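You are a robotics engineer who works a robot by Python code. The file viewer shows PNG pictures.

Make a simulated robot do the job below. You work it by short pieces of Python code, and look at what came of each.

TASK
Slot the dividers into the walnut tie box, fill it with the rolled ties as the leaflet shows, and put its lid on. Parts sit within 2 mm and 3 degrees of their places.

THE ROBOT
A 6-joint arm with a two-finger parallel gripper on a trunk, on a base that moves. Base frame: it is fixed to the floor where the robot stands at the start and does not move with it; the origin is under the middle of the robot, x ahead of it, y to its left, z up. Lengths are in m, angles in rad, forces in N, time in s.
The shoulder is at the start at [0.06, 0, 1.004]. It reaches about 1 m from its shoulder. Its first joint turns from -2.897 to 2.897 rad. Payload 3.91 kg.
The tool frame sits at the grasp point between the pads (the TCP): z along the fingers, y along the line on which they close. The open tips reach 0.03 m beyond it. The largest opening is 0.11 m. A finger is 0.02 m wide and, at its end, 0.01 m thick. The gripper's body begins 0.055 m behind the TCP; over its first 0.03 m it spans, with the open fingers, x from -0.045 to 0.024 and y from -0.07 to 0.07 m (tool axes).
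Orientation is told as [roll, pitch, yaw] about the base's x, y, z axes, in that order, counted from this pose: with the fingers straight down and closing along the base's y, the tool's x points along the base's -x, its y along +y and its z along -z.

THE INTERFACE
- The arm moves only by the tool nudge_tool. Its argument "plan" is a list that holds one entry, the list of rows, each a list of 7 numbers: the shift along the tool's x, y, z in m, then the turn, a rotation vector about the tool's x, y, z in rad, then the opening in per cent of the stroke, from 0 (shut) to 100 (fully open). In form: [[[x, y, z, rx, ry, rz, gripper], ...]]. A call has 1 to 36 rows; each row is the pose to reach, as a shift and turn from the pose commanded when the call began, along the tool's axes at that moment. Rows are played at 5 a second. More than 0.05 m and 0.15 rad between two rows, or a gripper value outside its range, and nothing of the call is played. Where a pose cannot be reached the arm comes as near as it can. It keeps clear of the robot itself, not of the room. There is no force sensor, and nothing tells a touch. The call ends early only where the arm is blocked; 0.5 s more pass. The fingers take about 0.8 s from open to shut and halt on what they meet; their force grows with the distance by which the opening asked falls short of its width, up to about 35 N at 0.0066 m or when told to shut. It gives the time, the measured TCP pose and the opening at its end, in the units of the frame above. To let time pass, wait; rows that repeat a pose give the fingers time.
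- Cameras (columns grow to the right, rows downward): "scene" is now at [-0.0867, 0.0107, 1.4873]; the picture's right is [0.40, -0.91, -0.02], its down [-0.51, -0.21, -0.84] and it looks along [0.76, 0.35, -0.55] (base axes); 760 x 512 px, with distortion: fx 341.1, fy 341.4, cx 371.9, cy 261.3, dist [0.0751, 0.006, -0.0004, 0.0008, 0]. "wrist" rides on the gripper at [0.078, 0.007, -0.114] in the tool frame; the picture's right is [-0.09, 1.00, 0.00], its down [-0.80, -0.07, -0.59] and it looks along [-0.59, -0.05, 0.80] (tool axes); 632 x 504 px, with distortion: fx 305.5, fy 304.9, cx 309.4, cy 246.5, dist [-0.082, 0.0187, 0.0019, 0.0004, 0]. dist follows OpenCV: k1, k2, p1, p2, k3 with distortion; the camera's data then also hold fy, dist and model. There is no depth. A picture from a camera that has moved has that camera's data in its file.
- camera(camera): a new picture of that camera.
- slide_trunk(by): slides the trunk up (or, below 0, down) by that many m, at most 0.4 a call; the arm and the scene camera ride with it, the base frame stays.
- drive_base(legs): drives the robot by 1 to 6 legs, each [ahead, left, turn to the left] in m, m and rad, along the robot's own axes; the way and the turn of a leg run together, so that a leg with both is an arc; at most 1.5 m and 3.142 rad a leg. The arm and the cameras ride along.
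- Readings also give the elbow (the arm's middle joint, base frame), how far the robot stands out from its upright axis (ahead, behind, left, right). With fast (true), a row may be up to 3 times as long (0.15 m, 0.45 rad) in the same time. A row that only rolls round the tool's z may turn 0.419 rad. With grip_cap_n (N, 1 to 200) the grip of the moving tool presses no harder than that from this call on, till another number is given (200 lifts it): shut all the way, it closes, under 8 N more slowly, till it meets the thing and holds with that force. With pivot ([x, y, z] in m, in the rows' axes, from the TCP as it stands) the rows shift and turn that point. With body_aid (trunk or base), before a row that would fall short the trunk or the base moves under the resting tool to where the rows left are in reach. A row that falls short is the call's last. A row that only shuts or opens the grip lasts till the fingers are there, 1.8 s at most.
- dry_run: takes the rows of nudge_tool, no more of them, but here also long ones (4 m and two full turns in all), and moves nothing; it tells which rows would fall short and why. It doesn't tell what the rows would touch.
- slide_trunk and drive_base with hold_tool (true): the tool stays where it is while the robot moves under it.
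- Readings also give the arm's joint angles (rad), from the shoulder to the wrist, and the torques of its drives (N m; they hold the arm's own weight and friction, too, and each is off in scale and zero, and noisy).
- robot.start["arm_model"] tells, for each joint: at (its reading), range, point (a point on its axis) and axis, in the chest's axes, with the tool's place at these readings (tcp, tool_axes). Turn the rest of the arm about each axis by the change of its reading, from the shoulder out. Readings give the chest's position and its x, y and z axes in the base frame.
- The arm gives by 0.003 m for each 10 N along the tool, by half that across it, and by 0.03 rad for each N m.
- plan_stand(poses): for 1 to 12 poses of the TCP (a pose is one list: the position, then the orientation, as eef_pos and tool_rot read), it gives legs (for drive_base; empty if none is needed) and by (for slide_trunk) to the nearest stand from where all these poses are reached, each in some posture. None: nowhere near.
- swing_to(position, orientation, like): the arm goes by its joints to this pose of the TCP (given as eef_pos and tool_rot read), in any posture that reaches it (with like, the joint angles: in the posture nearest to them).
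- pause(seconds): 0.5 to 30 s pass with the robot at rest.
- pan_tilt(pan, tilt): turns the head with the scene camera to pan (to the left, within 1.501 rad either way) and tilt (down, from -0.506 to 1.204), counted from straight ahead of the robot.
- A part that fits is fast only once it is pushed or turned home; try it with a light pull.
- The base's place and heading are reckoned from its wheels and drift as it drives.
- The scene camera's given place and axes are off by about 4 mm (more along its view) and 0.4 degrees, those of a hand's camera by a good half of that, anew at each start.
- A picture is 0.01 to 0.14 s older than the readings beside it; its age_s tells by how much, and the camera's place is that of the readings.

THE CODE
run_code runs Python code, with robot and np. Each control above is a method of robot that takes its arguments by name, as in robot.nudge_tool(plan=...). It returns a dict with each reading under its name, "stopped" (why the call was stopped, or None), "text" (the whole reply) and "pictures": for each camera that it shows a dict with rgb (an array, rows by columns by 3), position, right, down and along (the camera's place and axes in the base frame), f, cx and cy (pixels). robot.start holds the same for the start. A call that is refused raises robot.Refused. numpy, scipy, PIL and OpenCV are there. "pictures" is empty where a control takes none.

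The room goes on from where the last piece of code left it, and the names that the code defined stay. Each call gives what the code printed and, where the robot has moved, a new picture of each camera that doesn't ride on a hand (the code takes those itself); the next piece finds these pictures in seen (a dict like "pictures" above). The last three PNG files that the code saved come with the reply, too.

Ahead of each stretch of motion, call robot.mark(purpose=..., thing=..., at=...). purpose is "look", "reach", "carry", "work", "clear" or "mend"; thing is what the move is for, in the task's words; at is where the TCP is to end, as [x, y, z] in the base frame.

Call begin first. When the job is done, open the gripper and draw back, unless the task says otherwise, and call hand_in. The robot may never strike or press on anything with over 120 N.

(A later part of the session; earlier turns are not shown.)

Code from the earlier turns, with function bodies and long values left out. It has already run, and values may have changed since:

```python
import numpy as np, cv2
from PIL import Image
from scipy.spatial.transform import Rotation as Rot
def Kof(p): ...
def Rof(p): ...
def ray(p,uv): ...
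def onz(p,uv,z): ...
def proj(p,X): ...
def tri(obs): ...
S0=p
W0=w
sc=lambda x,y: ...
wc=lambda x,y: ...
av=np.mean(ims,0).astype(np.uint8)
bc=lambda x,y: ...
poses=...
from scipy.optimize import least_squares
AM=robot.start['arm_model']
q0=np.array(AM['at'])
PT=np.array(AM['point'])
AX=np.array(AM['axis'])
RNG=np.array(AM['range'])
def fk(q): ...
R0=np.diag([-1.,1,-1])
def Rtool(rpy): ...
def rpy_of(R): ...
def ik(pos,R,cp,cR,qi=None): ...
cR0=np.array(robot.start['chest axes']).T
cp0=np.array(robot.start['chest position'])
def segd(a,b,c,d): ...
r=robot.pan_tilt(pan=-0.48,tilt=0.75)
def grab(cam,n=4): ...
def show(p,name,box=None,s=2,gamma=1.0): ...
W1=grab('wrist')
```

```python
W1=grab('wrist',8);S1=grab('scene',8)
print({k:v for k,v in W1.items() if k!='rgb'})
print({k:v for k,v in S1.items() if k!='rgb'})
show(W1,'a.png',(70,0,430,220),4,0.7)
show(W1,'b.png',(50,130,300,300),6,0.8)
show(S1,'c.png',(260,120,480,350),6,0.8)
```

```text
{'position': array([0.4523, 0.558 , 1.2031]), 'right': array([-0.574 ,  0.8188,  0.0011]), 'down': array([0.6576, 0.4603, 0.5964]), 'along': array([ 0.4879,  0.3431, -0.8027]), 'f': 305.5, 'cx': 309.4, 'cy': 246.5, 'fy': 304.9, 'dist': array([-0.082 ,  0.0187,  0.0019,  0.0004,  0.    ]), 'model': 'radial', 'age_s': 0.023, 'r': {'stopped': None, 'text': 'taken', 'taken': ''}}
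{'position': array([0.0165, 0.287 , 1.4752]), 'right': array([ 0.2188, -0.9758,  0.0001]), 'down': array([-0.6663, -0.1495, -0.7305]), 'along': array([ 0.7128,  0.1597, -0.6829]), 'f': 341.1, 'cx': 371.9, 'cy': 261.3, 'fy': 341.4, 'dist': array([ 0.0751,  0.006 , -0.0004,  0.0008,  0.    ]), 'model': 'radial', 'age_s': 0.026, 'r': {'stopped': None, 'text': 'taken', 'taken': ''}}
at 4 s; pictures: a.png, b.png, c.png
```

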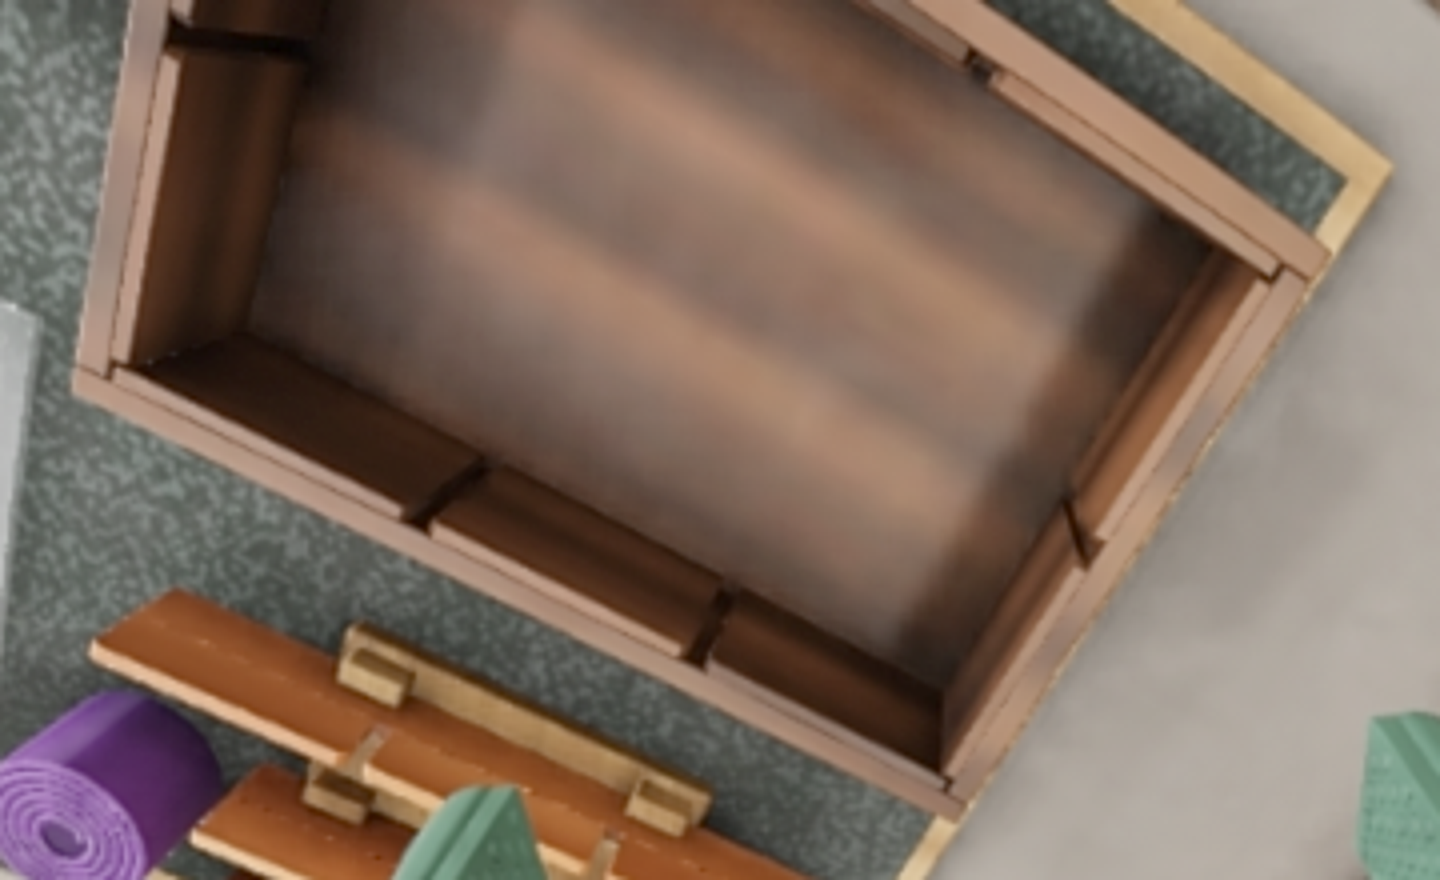

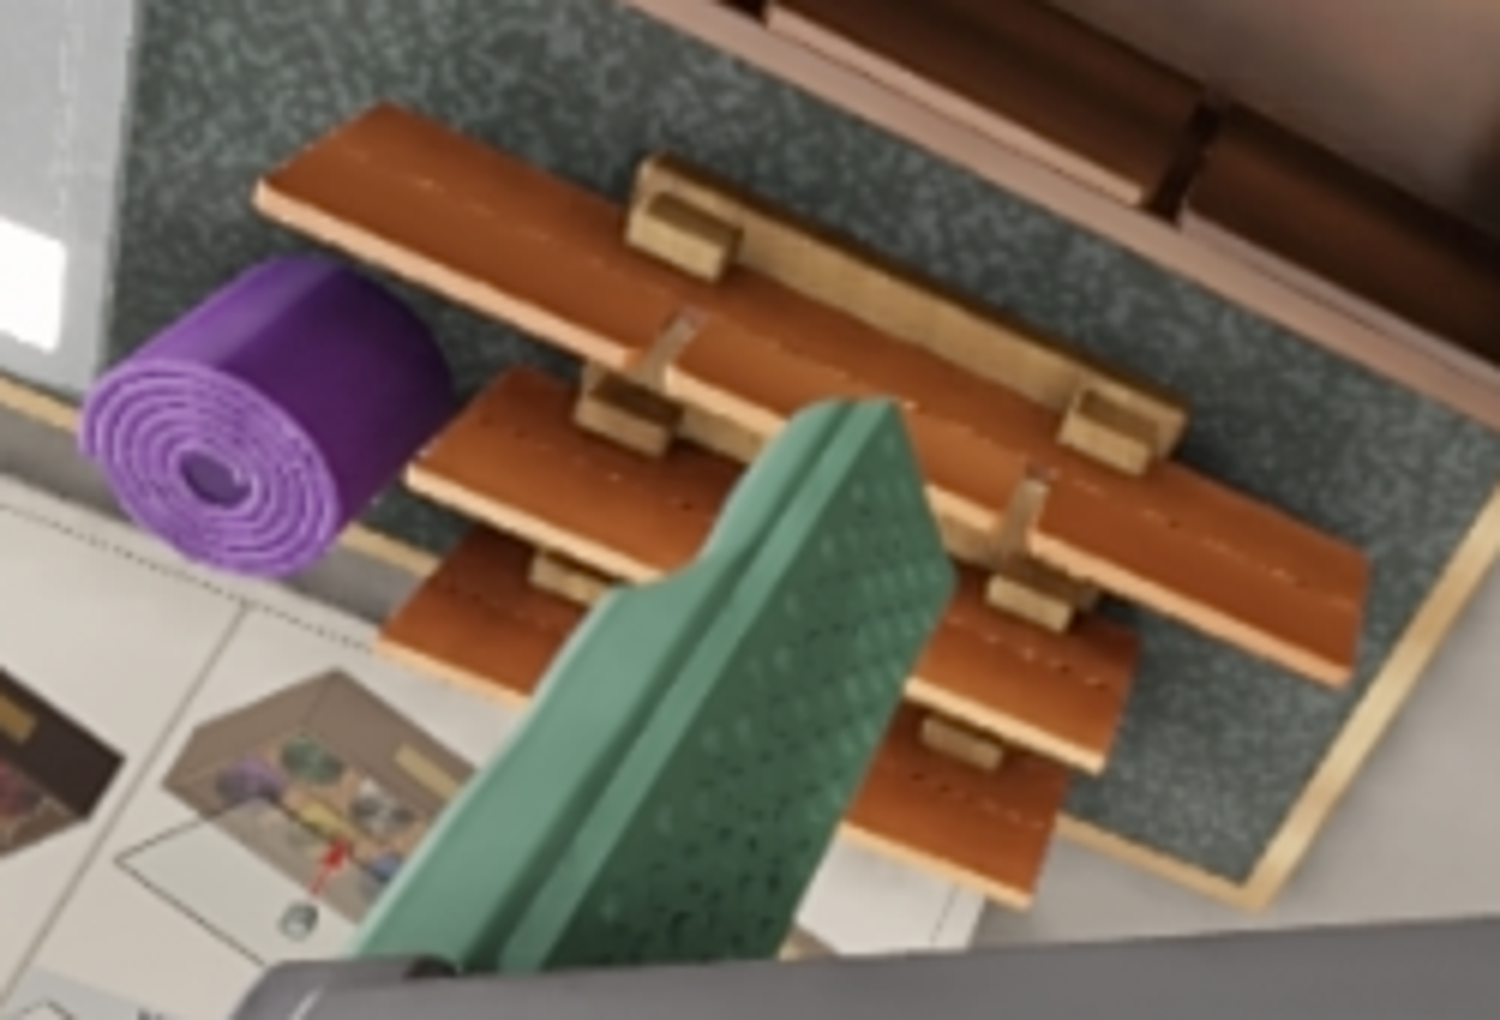

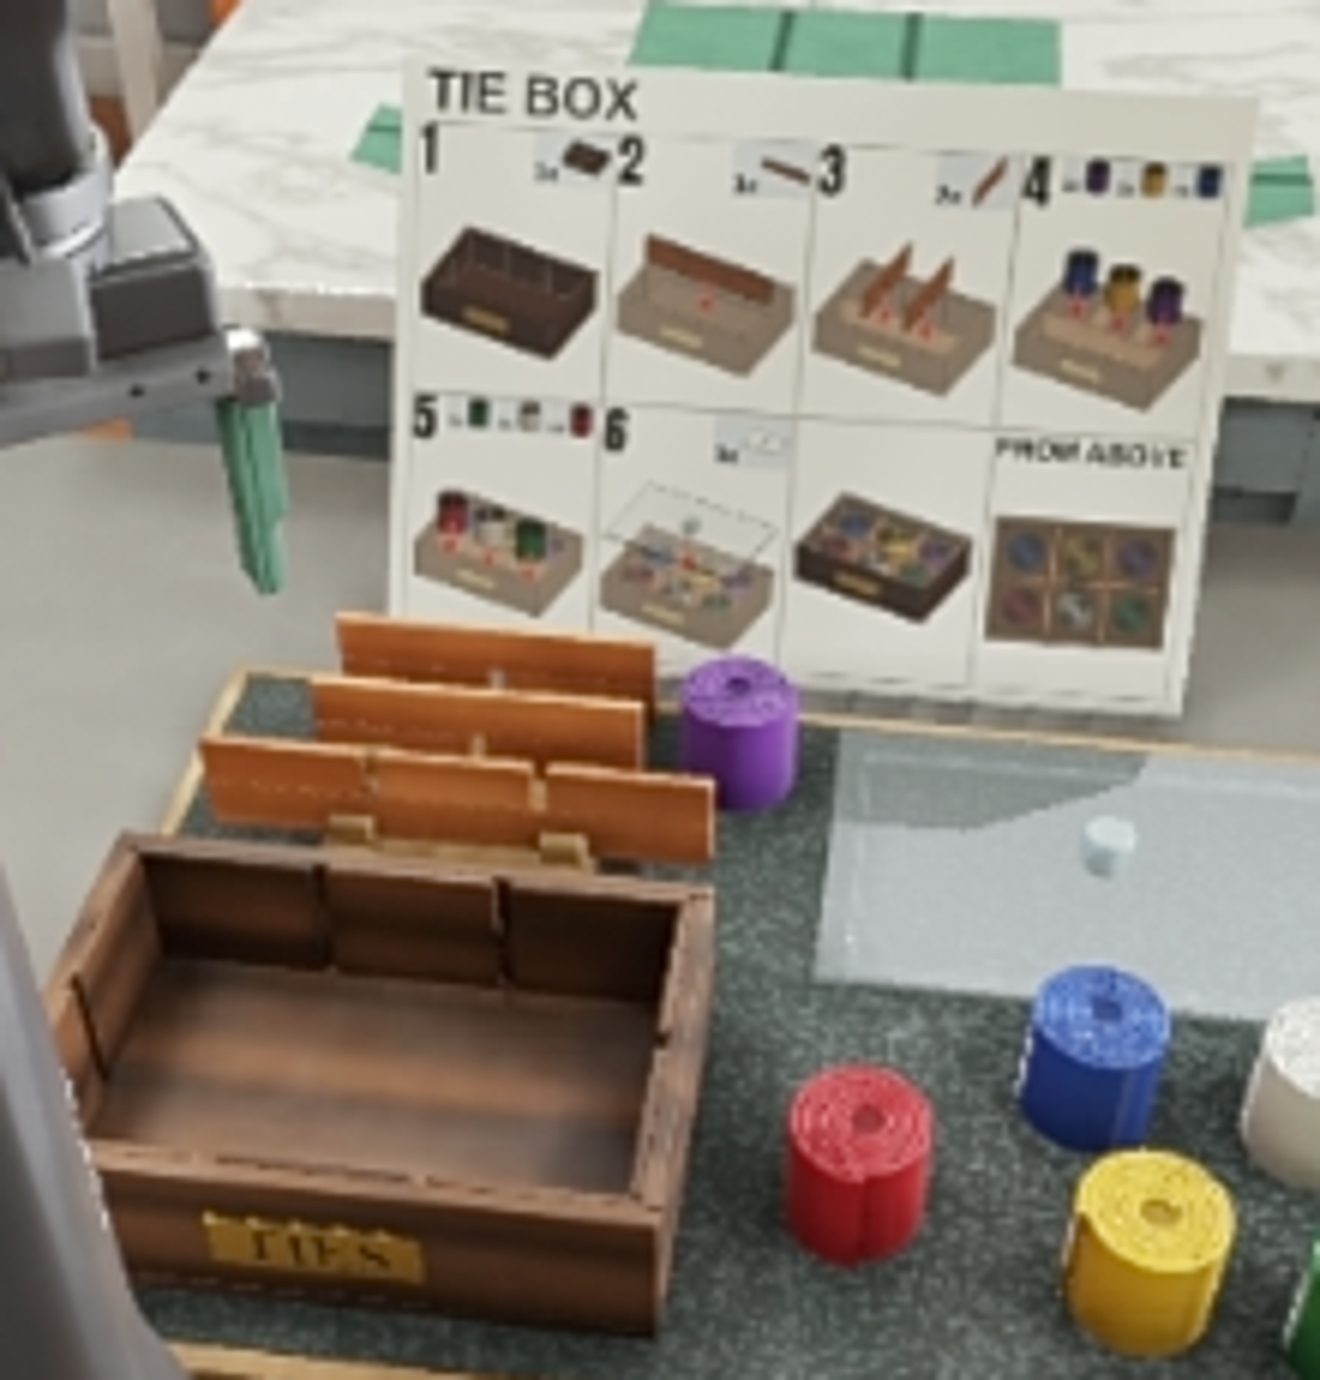

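```python
def cc(o,s): return lambda x,y:(o[0]+(x+.5)/s-.5,o[1]+(y+.5)/s-.5)
a=cc((70,0),4);b=cc((50,130),6);c=cc((260,120),6)
F={}
for n,u,v in [('boxFR',a(73,393),c(714,888)),('boxFL',a(957,822),c(125,833)),('LR',b(258,198),c(714,779)),('LL',b(1348,678),c(201,738)),('S1R',b(410,475),c(642,704)),('S1L',b(1103,765),c(311,680)),('S2R',b(380,645),c(655,647)),('S2L',b(1030,900),c(336,615)),('purple',b(212,476),c(740,684)),('LRbot',b(385,103),c(711,862)),('matFL',b(1262,908),c(238,668)),('floorFR',a(245,335),c(655,997))]:
    X,e=tri([(W1,u),(S1,v)]);F[n]=X;print(n,X,e)
for z in (0.87,0.875):
    print(onz(W1,[a(73,393),a(957,822),a(1330,253)],z))
    print('grooves',onz(W1,[a(170,40),a(1093,553),a(415,522),a(697,660),a(985,62)],z))
```

```text
boxFR [0.623  0.4048 0.8777] [array([ 1.29, -0.58]), array([ 0.33, -0.43])]
boxFL [0.6004 0.6607 0.8761] [array([-0.56, -0.05]), array([-0.27,  0.05])]
LR [0.6999 0.4214 0.8689] [array([ 0.35, -0.21]), array([ 0.09, -0.14])]
LL [0.6798 0.6594 0.8649] [array([ 0.1 , -0.01]), array([ 0.05, -0.02])]
S1R [0.7445 0.465  0.8699] [array([ 0.7 , -0.52]), array([ 0.18, -0.33])]
S1L [0.7359 0.6258 0.8626] [array([ 0.8 , -0.35]), array([ 0.33, -0.28])]
S2R [0.7967 0.4702 0.8655] [array([ 1.52, -1.39]), array([ 0.37, -0.84])]
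S2L [0.7813 0.6289 0.8677] [array([ 0.59, -0.37]), array([ 0.22, -0.26])]
purple [0.777  0.4247 0.8632] [array([ 0.38, -0.31]), array([ 0.09, -0.19])]
LRbot [0.6966 0.4212 0.8209] [array([ 0.62, -0.33]), array([ 0.18, -0.25])]
matFL [0.8129 0.7032 0.7974] [array([ 0.55, -0.18]), array([ 0.28, -0.18])]
floorFR [0.602  0.4236 0.8311] [array([ 3.56, -1.31]), array([ 1.11, -1.15])]
[[0.6284 0.4001 0.87  ]
 [0.6028 0.6632 0.87  ]
 [0.4224 0.6465 0.87  ]]
grooves [[0.5377 0.4007 0.87  ]
 [0.5134 0.6456 0.87  ]
 [0.6102 0.4893 0.87  ]
 [0.602  0.572  0.87  ]
 [0.4394 0.5564 0.87  ]]
[[0.6257 0.4025 0.875 ]
 [0.6006 0.6616 0.875 ]
 [0.4229 0.6452 0.875 ]]
grooves [[0.5365 0.403  0.875 ]
 [0.5125 0.6443 0.875 ]
 [0.6079 0.4904 0.875 ]
 [0.5998 0.5717 0.875 ]
 [0.4396 0.5564 0.875 ]]
at 4 s; pictures: none, as the robot has not moved
```

```python
from scipy.spatial.transform import Slerp
# nominal camera mount from the start readings
Rt0=Rtool(robot.start['tool_rot']);pt0=np.array(robot.start['eef_pos'])
Rtc=Rt0.T@Rof(W0);ptc=Rt0.T@(W0['position']-pt0)
print(Rtc,ptc)
def tool_of(p):
    R=Rof(p)@Rtc.T;return np.array(p['position'])-R@ptc,R
print(tool_of(W1)[0],rpy_of(tool_of(W1)[1]))
def fakecam(pos,R):
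    q=dict(W1);M=R@Rtc;q['position']=np.array(pos)+R@ptc;q['right'],q['down'],q['along']=M.T;return q
ST={'pos':np.array(r['eef_pos']),'R':Rtool(r['tool_rot']),'g':100.,'r':r}
def Ry(y): return Rtool([0,0,y])
def make_rows(wps,v=0.04,w=0.13,blend=0.5,hold=0,minrows=2,endslow=1.0):
    # wps: (pos,R,grip%) ; smooth path through them, eased at both ends
    P=[ST['pos']]+[np.array(x[0],float) for x in wps];Rs=[ST['R']]+[x[1] for x in wps];G=[ST['g']]+[x[2] for x in wps]
    vs=[x[3] if len(x)>3 else v for x in wps]
    L=[max(np.linalg.norm(P[i+1]-P[i])/vs[i],Rot.from_matrix(Rs[i].T@Rs[i+1]).magnitude()/w,1e-3) for i in range(len(wps))]
    s=np.r_[0,np.cumsum(L)];T=s[-1]
    sl=Slerp(s,Rot.from_matrix(Rs));P=np.array(P)
    win=min(2.0,T)*1.0
    n=max(minrows,int(np.ceil(T+win)))
    rows=[]
    for k in range(1,n+1):
        t=k*(T+win)/n
        u=np.clip(np.linspace(t-win,t,21),0,T)
        pos=np.array([np.interp(u,s,P[:,j]).mean() for j in range(3)]);R=sl(min(T,u.mean())).as_matrix();g=np.interp(u.mean(),s,G)
        rows.append([*(ST['R'].T@(pos-ST['pos'])),*Rot.from_matrix(ST['R'].T@R).as_rotvec(),float(np.clip(g,0,100))])
    rows+= [rows[-1]]*hold
    return [[float(x) for x in q] for q in rows]
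def play(rows,**k):
    r=robot.nudge_tool(plan=[rows],**k)
    ST.update(pos=np.array(r['eef_pos']),R=Rtool(r['tool_rot']),g=rows[-1][6],r=r)
    print('t',r['clock'],'pos',r['eef_pos'],'rot',r['tool_rot'],'w',r['grip_width'],'stopped',r['stopped'],'tq',r['joint torques'])
    return r
def go(wps,**k):
    kk={x:k.pop(x) for x in list(k) if x in('grip_cap_n',)}
    rows=make_rows(wps,**k);assert len(rows)<=36,len(rows)
    return play(rows,**kk)
def boxpts(cx,cy,yaw,L):
    R=Rot.from_euler('z',yaw).as_matrix();return np.array(L)@R.T+[cx,cy,0]
def preview(pos,yaw,name):
    q=fakecam(pos,Ry(yaw));im=W1['rgb'].copy()
    C=proj(q,boxpts(.524,.524,.094,[[-.089,-.13,.875],[.089,-.13,.875],[.089,.13,.875],[-.089,.13,.875]]))
    cv2.polylines(im,[C.round().astype(np.int32)],True,(255,255,0),1)
    for g in proj(q,boxpts(.524,.524,.094,[[0,-.12,.875],[0,.12,.875],[.08,.041,.875],[.08,-.041,.875],[-.08,.041,.875],[-.08,-.041,.875]])): cv2.circle(im,tuple(g.round().astype(int)),3,(255,0,0),-1)
    for k in ('L','S1','S2'): cv2.polylines(im,[proj(q,[F[k+'R'],F[k+'L']]).round().astype(np.int32)],False,(0,255,255),2)
    return im
Image.fromarray(np.hstack([preview((.56,.465,1.05),1.665,''),preview((.60,.48,1.04),1.665,'')])).save('a.png')
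print(robot.dry_run(plan=[make_rows([((.56,.465,1.05),Ry(1.665),100)])])['text'])
```

```text
[[-0.0913 -0.8006 -0.5922]
 [ 0.9958 -0.0731 -0.0547]
 [ 0.0005 -0.5948  0.8039]] [ 0.0765  0.008  -0.1148]
[0.5159 0.6016 1.0885] [ 0.0014 -0.0022  0.7029]
every row is in reach
at 4 s; pictures: scene, a.png
```

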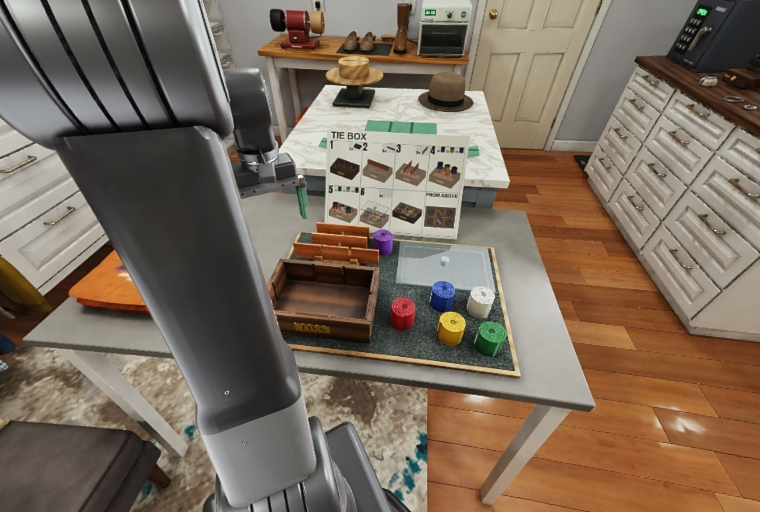

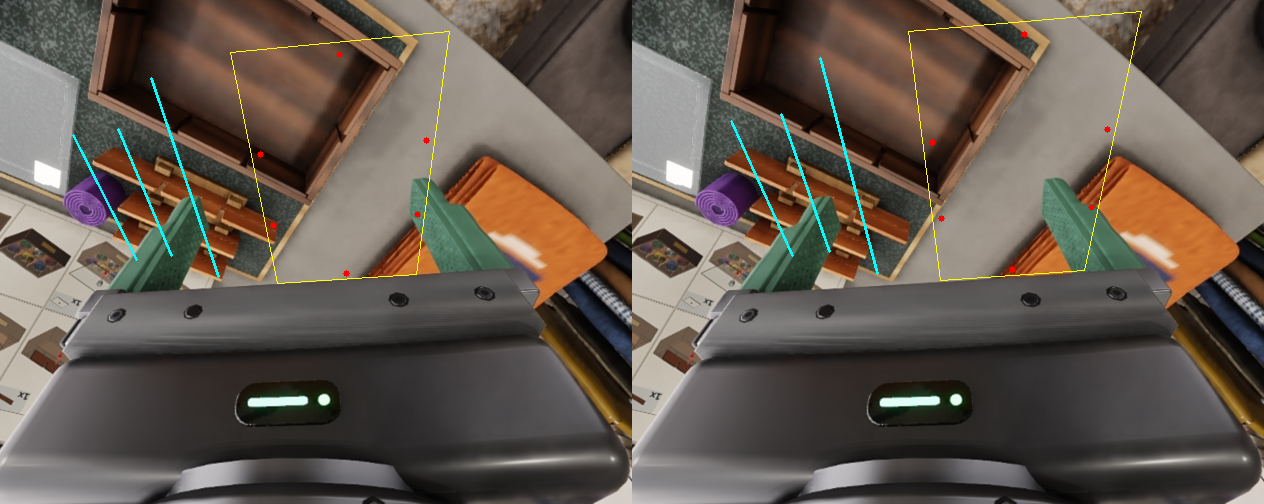

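```python
robot.mark(purpose='reach',thing='long divider',at=[0.69,0.54,0.875])
r=go([((.56,.487,1.04),Ry(1.665),100)])
W2=grab('wrist',8);W2['st']=dict(ST)
def mount(p):
    st=p['st'];return st['R'].T@(p['position']-st['pos']),Rot.from_matrix(st['R'].T@Rof(p)@Rtc.T).as_rotvec()
print(mount(W2),W2['position'])
show(W2,'a.png',(40,0,500,300),3,0.75)
```

```text
t 7.4 pos [0.5581, 0.4875, 1.0371] rot [0.0, -0.002, 1.664] w 0.1099 stopped None tq [1.04, -15.52, -0.5, -8.5, -0.88, -0.03, -0.02]
(array([ 0.0777,  0.0081, -0.1142]), array([-0.    ,  0.0005, -0.0024])) [0.5573 0.4092 1.1511]
at 7 s; pictures: scene, a.png
```

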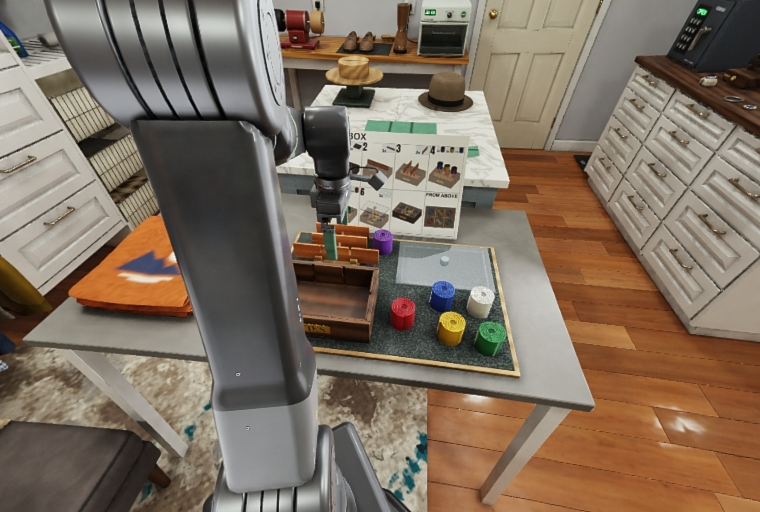

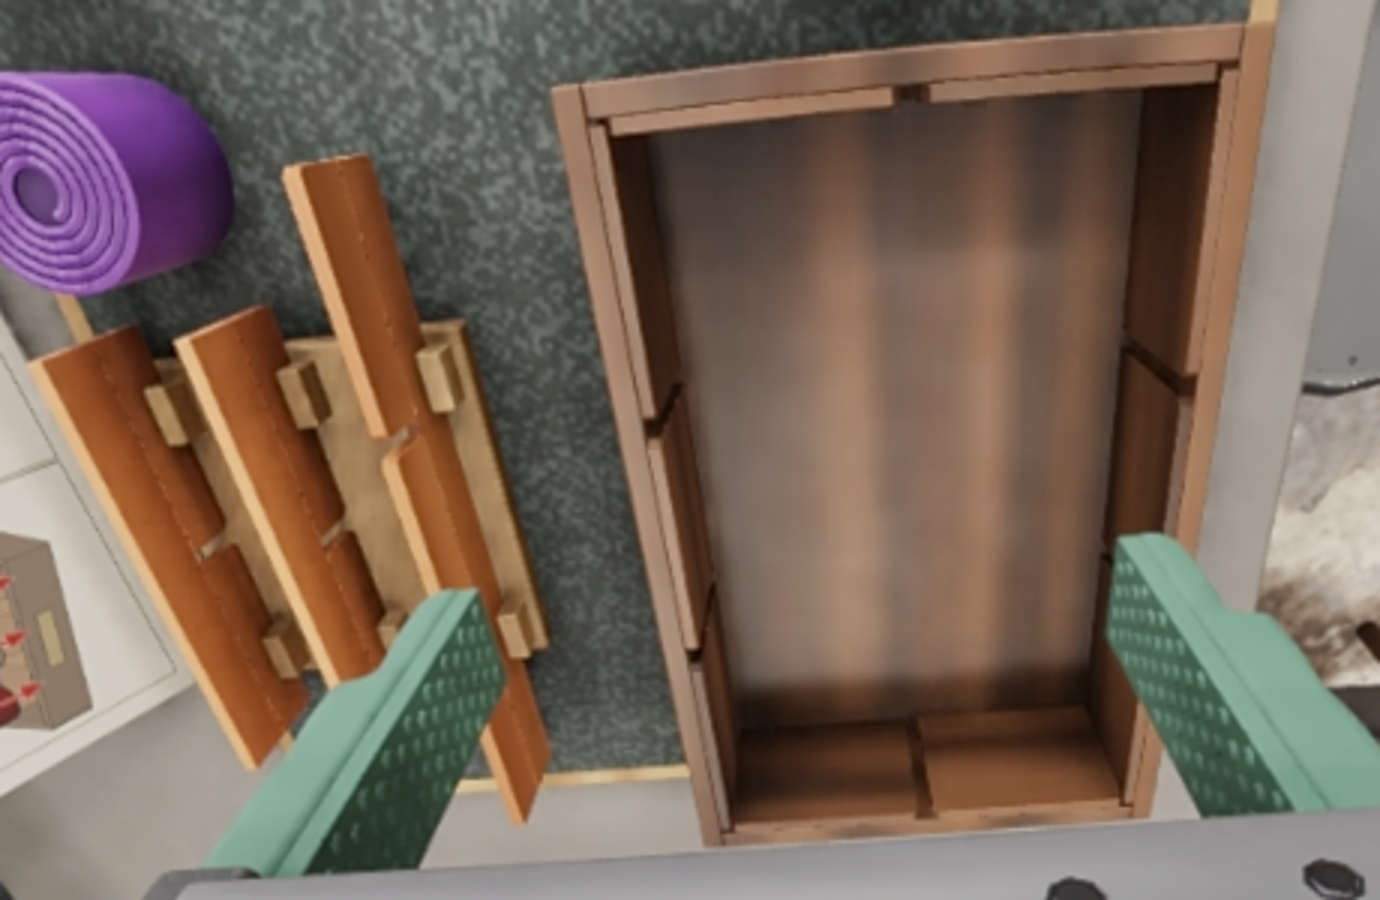

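```python
def ortho(p,c,yaw,z,xr,yr,res=0.00025,gamma=0.7,grid=0.01,lines=None):
    # picture: up = +x(local), left = +y(local)
    xs=np.arange(xr[1],xr[0],-res);ys=np.arange(yr[1],yr[0],-res)
    X,Y=np.meshgrid(xs,ys,indexing='ij')
    P=boxpts(c[0],c[1],yaw,np.c_[X.ravel(),Y.ravel(),np.full(X.size,z)])
    cm=(P-np.array(p['position']))@Rof(p);x=cm[:,0]/cm[:,2];y=cm[:,1]/cm[:,2]
    k1,k2,p1,p2,k3=p['dist'];r2=x*x+y*y;k=1+k1*r2+k2*r2*r2
    u=p['f']*(x*k+2*p1*x*y+p2*(r2+2*x*x))+p['cx'];v=p['fy']*(y*k+p1*(r2+2*y*y)+2*p2*x*y)+p['cy']
    im=cv2.remap(p['rgb'],u.reshape(X.shape).astype(np.float32),v.reshape(X.shape).astype(np.float32),cv2.INTER_CUBIC)
    im=(255*(im/255.)**gamma).astype(np.uint8)
    if grid:
        for gx in np.arange(np.ceil(xr[0]/grid),xr[1]/grid)*grid:
            for gy in np.arange(np.ceil(yr[0]/grid),yr[1]/grid)*grid:
                i=int(round((xr[1]-gx)/res));j=int(round((yr[1]-gy)/res))
                if 0<=i<im.shape[0] and 0<=j<im.shape[1]: cv2.circle(im,(j,i),1,(255,0,0) if abs(gx)<1e-9 or abs(gy)<1e-9 else (0,255,255),-1)
    return im
d=cc((40,0),3)
for n,u,v in [('boxFR',a(73,393),d(551,88)),('boxFL',a(957,822),d(704,849)),('LRtopfar',b(254,207),d(282,170)),('LLtopfar',b(1344,688),d(512,823)),('purple',b(212,476),d(37,195)),('floorFR',a(245,335),d(652,135))]:
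    print(n,tri([(W1,u),(W2,v)]))
Image.fromarray(ortho(W2,(.524,.524),.094,.875,(-.1,.1),(-.14,.14),0.0002)).save('a.png')
Image.fromarray(ortho(W1,(.524,.524),.094,.875,(-.1,.1),(-.14,.14),0.0002)).save('b.png')
print([robot.camera(camera='wrist')['pictures']['wrist']['position'] for i in range(3)])
```

```text
boxFR (array([0.62  , 0.4078, 0.8862]), [array([0.04, 0.22]), array([ 0.22, -0.17])])
boxFL (array([0.597 , 0.6588, 0.8858]), [array([-0.16,  1.05]), array([ 0.86, -0.63])])
LRtopfar (array([0.6968, 0.4242, 0.877 ]), [array([-0.  ,  0.15]), array([ 0.19, -0.11])])
LLtopfar (array([0.6775, 0.6577, 0.8733]), [array([-0.04,  0.22]), array([ 0.2 , -0.15])])
purple (array([0.7713, 0.4275, 0.8711]), [array([-0.12,  0.64]), array([ 0.98, -0.45])])
floorFR (array([0.6048, 0.4206, 0.832 ]), [array([-0.09, -0.48]), array([-0.44,  0.35])])
[array([0.5573, 0.4092, 1.1511]), array([0.5573, 0.4092, 1.1511]), array([0.5573, 0.4092, 1.1511])]
at 7 s; pictures: a.png, b.png
```

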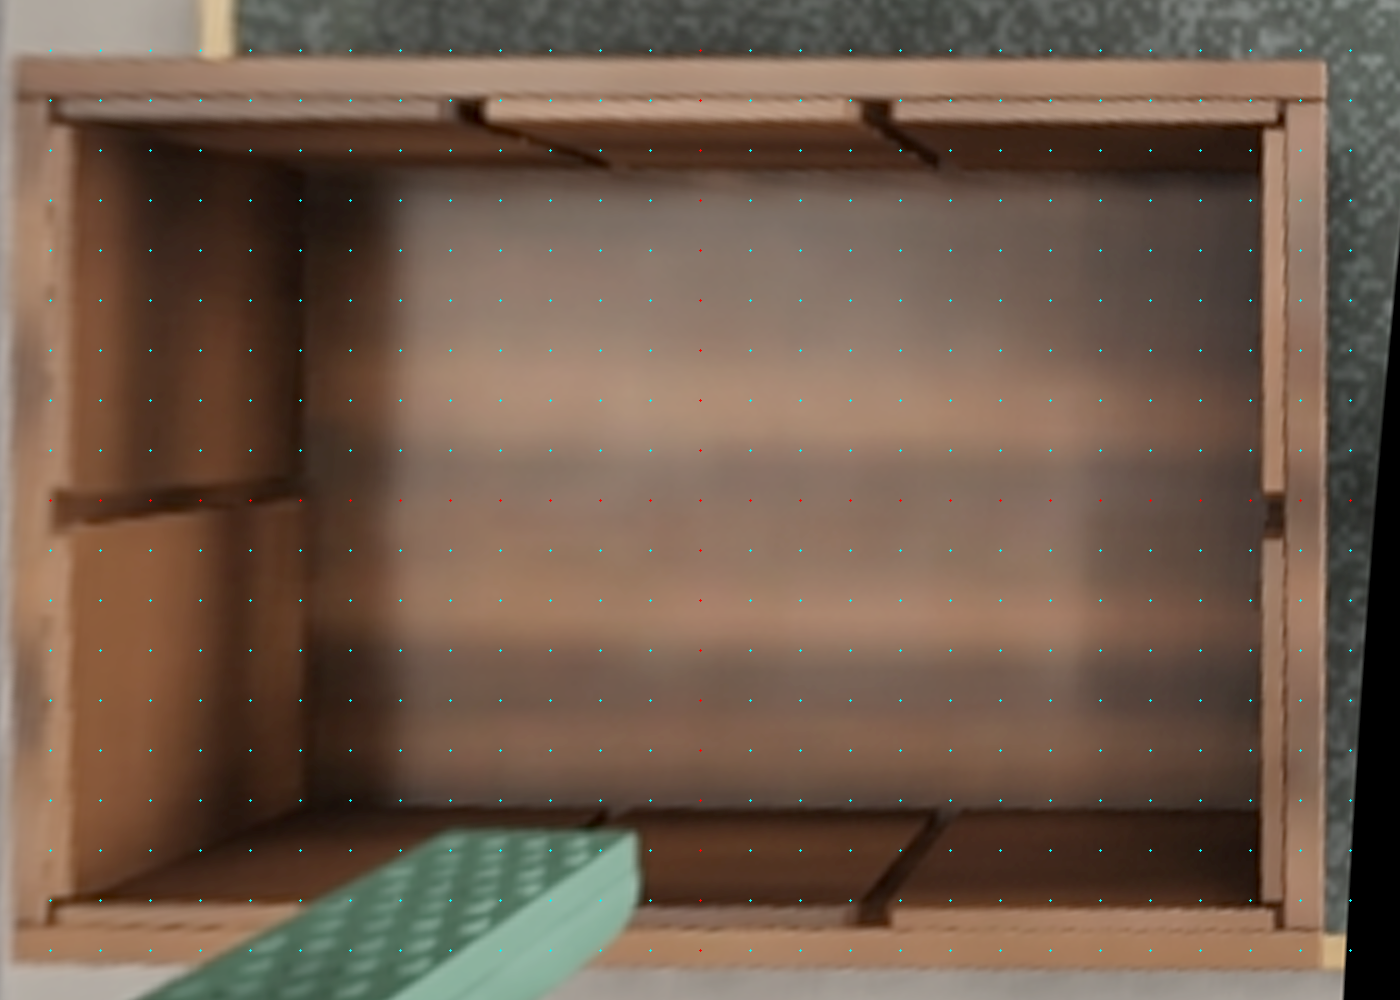

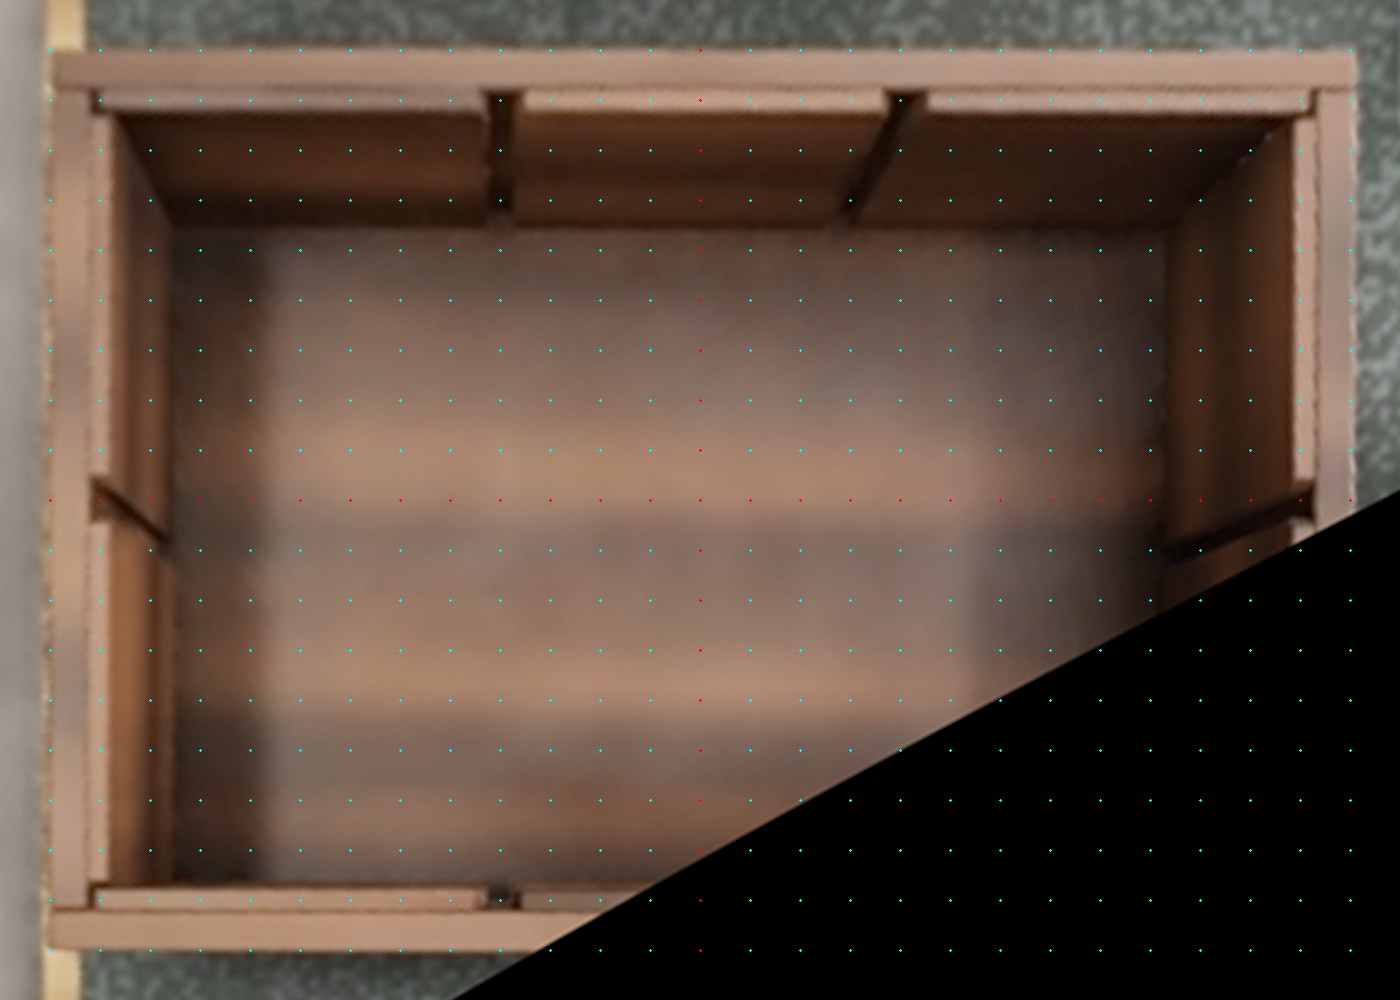

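```python
S2=grab('scene',8)
print(S1['position'],S2['position'],S1['along'],S2['along'],ST['r']['chest position'],ST['r']['chest axes'])
q=fakecam([0,0,0],np.eye(3));q['position']=np.array([0.078,0.007,-0.114])
print(proj(q,[[.01,-.055,.03],[-.01,-.055,.03],[.01,.055,.03],[-.01,.055,.03]]))
print([wc(400,394),wc(417,447),wc(825,360),wc(821,423)])
im=np.hstack([cv2.resize(W2['rgb'][170:300,110:230],None,fx=6,fy=6,interpolation=cv2.INTER_CUBIC),cv2.resize(W2['rgb'][160:290,390:510],None,fx=6,fy=6,interpolation=cv2.INTER_CUBIC)])
Image.fromarray(im).save('a.png')
g1=cv2.cvtColor(S1['rgb'],cv2.COLOR_RGB2GRAY).astype(np.float32);g2=cv2.cvtColor(S2['rgb'],cv2.COLOR_RGB2GRAY).astype(np.float32)
print(cv2.phaseCorrelate(g1[230:380,385:540],g2[230:380,385:540]))
# mat texture in both wrist views at trial heights
o1=ortho(W1,(.66,.45),.094,.81,(-.15,.15),(-.2,.25),0.0005,grid=0);o2=ortho(W2,(.66,.45),.094,.81,(-.15,.15),(-.2,.25),0.0005,grid=0)
Image.fromarray(np.vstack([o1,o2])).save('b.png')
```

```text
[0.0165 0.287  1.4752] [0.0168 0.2866 1.4751] [ 0.7128  0.1597 -0.6829] [ 0.7127  0.1598 -0.683 ] [0.0642, 0.3786, 1.0098] [[0.7655, 0.6435, -0.0007], [-0.6435, 0.7655, 0.0006], [0.001, 0.0, 1.0]]
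[[204.5077 196.2217]
 [214.5852 227.7414]
 [415.5814 178.5954]
 [411.7184 212.4175]]
[(199.75, 196.75), (208.25, 223.25), (412.25, 179.75), (410.25, 211.25)]
((-0.11060797079356632, -0.010483117884191984), 0.9428301599820454)
at 7 s; pictures: a.png, b.png
```

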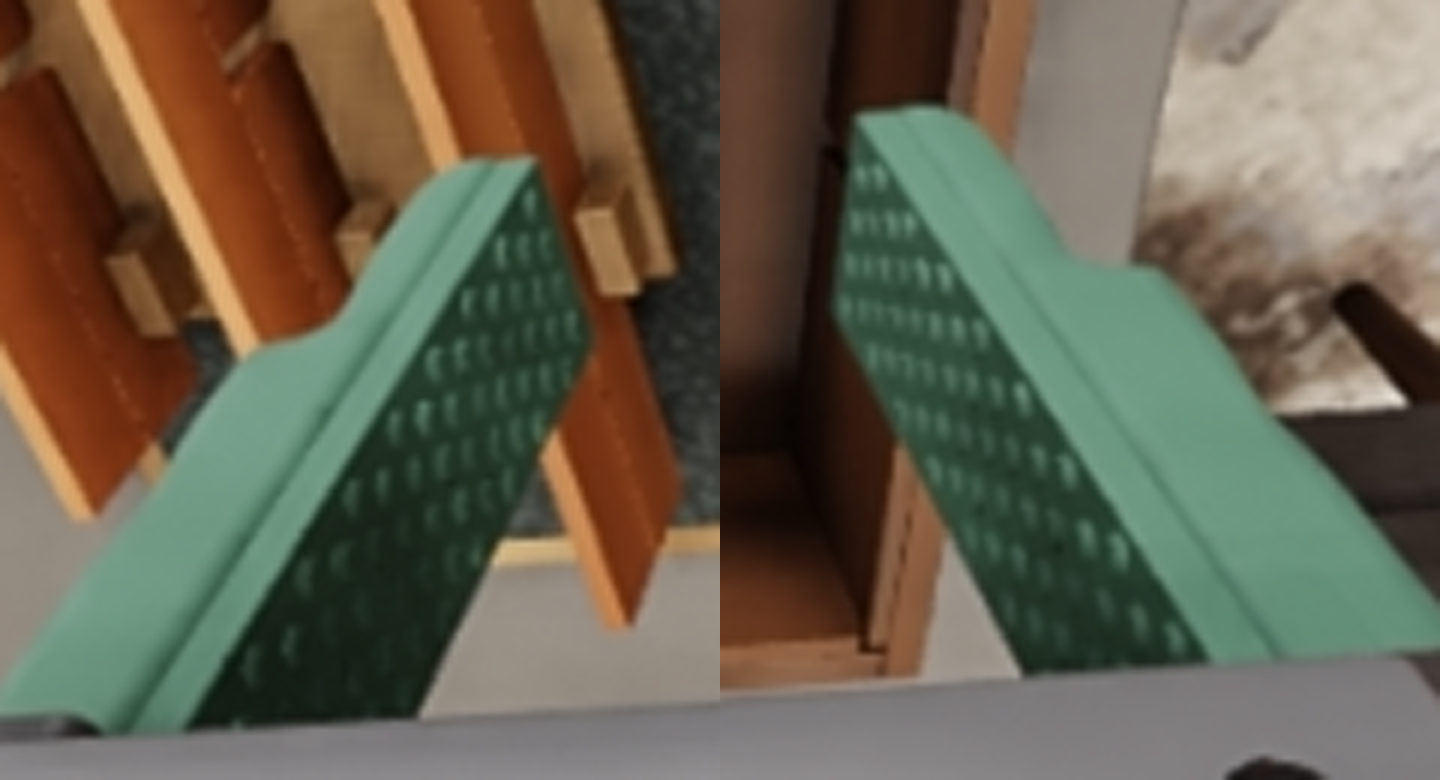

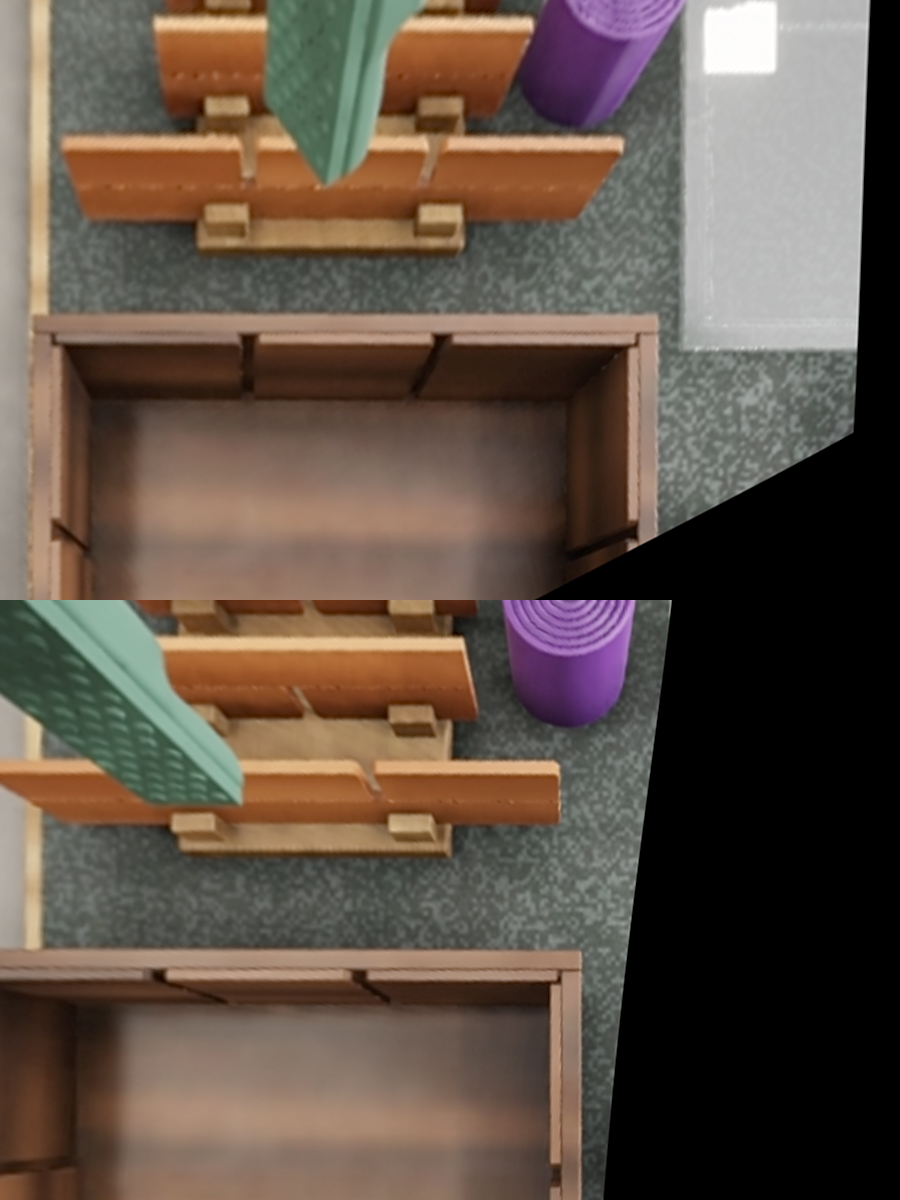

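```python
r=go([((.688,.497,0.965),Ry(1.665),32)])
W3=grab('wrist',8);W3['st']=dict(ST)
print(mount(W3),W3['position'])
show(W3,'a.png',(0,0,632,320),2.4,0.75)
```

```text
t 9.7 pos [0.6886, 0.4951, 0.9664] rot [0.001, 0.002, 1.67] w 0.0352 stopped None tq [0.81, -23.0, -0.55, -8.98, -0.87, 0.14, 0.0]
(array([ 0.0788,  0.0075, -0.113 ]), array([ 0.0005,  0.0021, -0.0015])) [0.689  0.4162 1.0796]
at 10 s; pictures: scene, a.png
```

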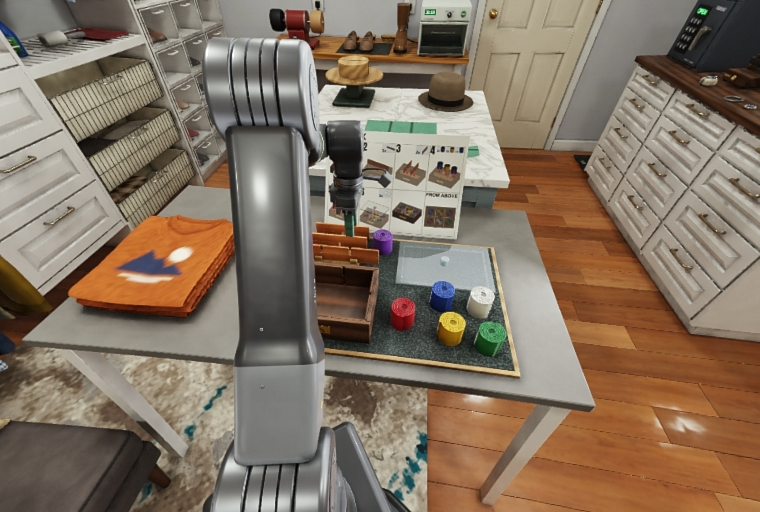

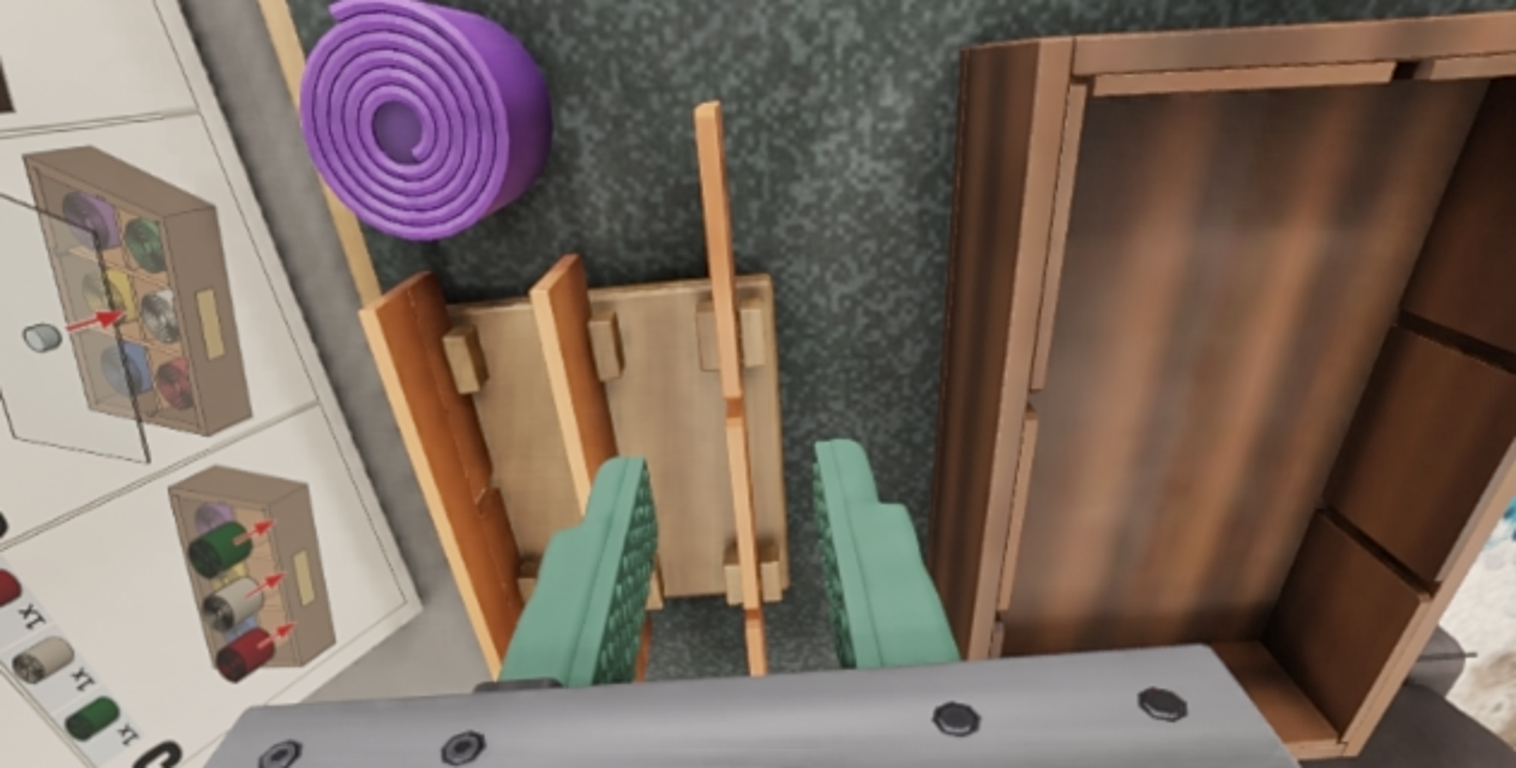

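```python
def matmask(im):
    f=cv2.GaussianBlur(im.astype(np.float32),(0,0),3);R,G,B=f[...,0],f[...,1],f[...,2]
    return (G>=R)&(G-R<0.22*G)&(G<150)&(G>25)&(np.abs(G-B)<0.15*G)
def matmatch(pa,pb,c,z,xr,yr,res=0.0005,hw=16,sr=24,step=16,thr=0.7,pa0=None,pb0=None):
    oa=ortho(pa,c,0,z,xr,yr,res,1,0);ob=ortho(pb,c,0,z,xr,yr,res,1,0)
    ma=matmask(oa);mb=matmask(ob)
    def hp(o):
        g=cv2.cvtColor(o,cv2.COLOR_RGB2GRAY).astype(np.float32);return cv2.GaussianBlur(g,(0,0),1)-cv2.GaussianBlur(g,(0,0),6)
    ga,gb=hp(oa),hp(ob);out=[]
    for i in range(hw+sr,ga.shape[0]-hw-sr,step):
        for j in range(hw+sr,ga.shape[1]-hw-sr,step):
            if ma[i-hw:i+hw+1,j-hw:j+hw+1].mean()<0.99: continue
            cc_=cv2.matchTemplate(gb[i-hw-sr:i+hw+sr+1,j-hw-sr:j+hw+sr+1],ga[i-hw:i+hw+1,j-hw:j+hw+1],cv2.TM_CCOEFF_NORMED)
            k,l=np.unravel_index(cc_.argmax(),cc_.shape)
            if cc_[k,l]<thr or min(k,l)==0 or max(k,l)==2*sr: continue
            di=k-sr+0.5*(cc_[k-1,l]-cc_[k+1,l])/(cc_[k-1,l]-2*cc_[k,l]+cc_[k+1,l]);dj=l-sr+0.5*(cc_[k,l-1]-cc_[k,l+1])/(cc_[k,l-1]-2*cc_[k,l]+cc_[k,l+1])
            i2,j2=int(i+di),int(j+dj)
            if mb[i2-hw:i2+hw+1,j2-hw:j2+hw+1].mean()<0.99: continue
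            A=[c[0]+xr[1]-i*res,c[1]+yr[1]-j*res,z];B=[c[0]+xr[1]-(i+di)*res,c[1]+yr[1]-(j+dj)*res,z]
            out.append([*proj(pa,A),*proj(pb,B),*A[:2],*(np.array(B)-A)[:2]])
    return np.array(out)
VW={'W1':W1,'W2':W2,'W3':W3}
MM={}
for n1,n2 in [('W1','W2'),('W2','W3'),('W1','W3')]:
    m=matmatch(VW[n1],VW[n2],(.62,.5),.81,(-.24,.24),(-.24,.24));MM[n1,n2]=m
    print(n1,n2,len(m),m[:,4:].mean(0),m[:,4:].std(0))
    print(tri([(VW[n1],m[len(m)//2,:2]),(VW[n2],m[len(m)//2,2:4])]))
show(W3,'a.png',(380,0,632,170),6,0.7)
show(W3,'b.png',(240,30,420,290),5,0.7)
```

```text
W1 W2 61 [ 0.6712  0.5052 -0.0003  0.0032] [0.016  0.1001 0.0001 0.0003]
(array([0.6614, 0.6627, 0.816 ]), [array([-0.06,  0.41]), array([ 0.36, -0.26])])
W2 W3 70 [ 0.6685  0.4633  0.0011 -0.0016] [0.0225 0.0561 0.0002 0.0003]
(array([0.6647, 0.4153, 0.8078]), [array([-0.18, -0.83]), array([0.  , 1.08])])
W1 W3 24 [0.6707 0.475  0.0008 0.0015] [0.0091 0.076  0.0002 0.0002]
(array([0.6722, 0.4248, 0.8104]), [array([0.43, 0.58]), array([ 0.61, -1.04])])
at 10 s; pictures: a.png, b.png
```

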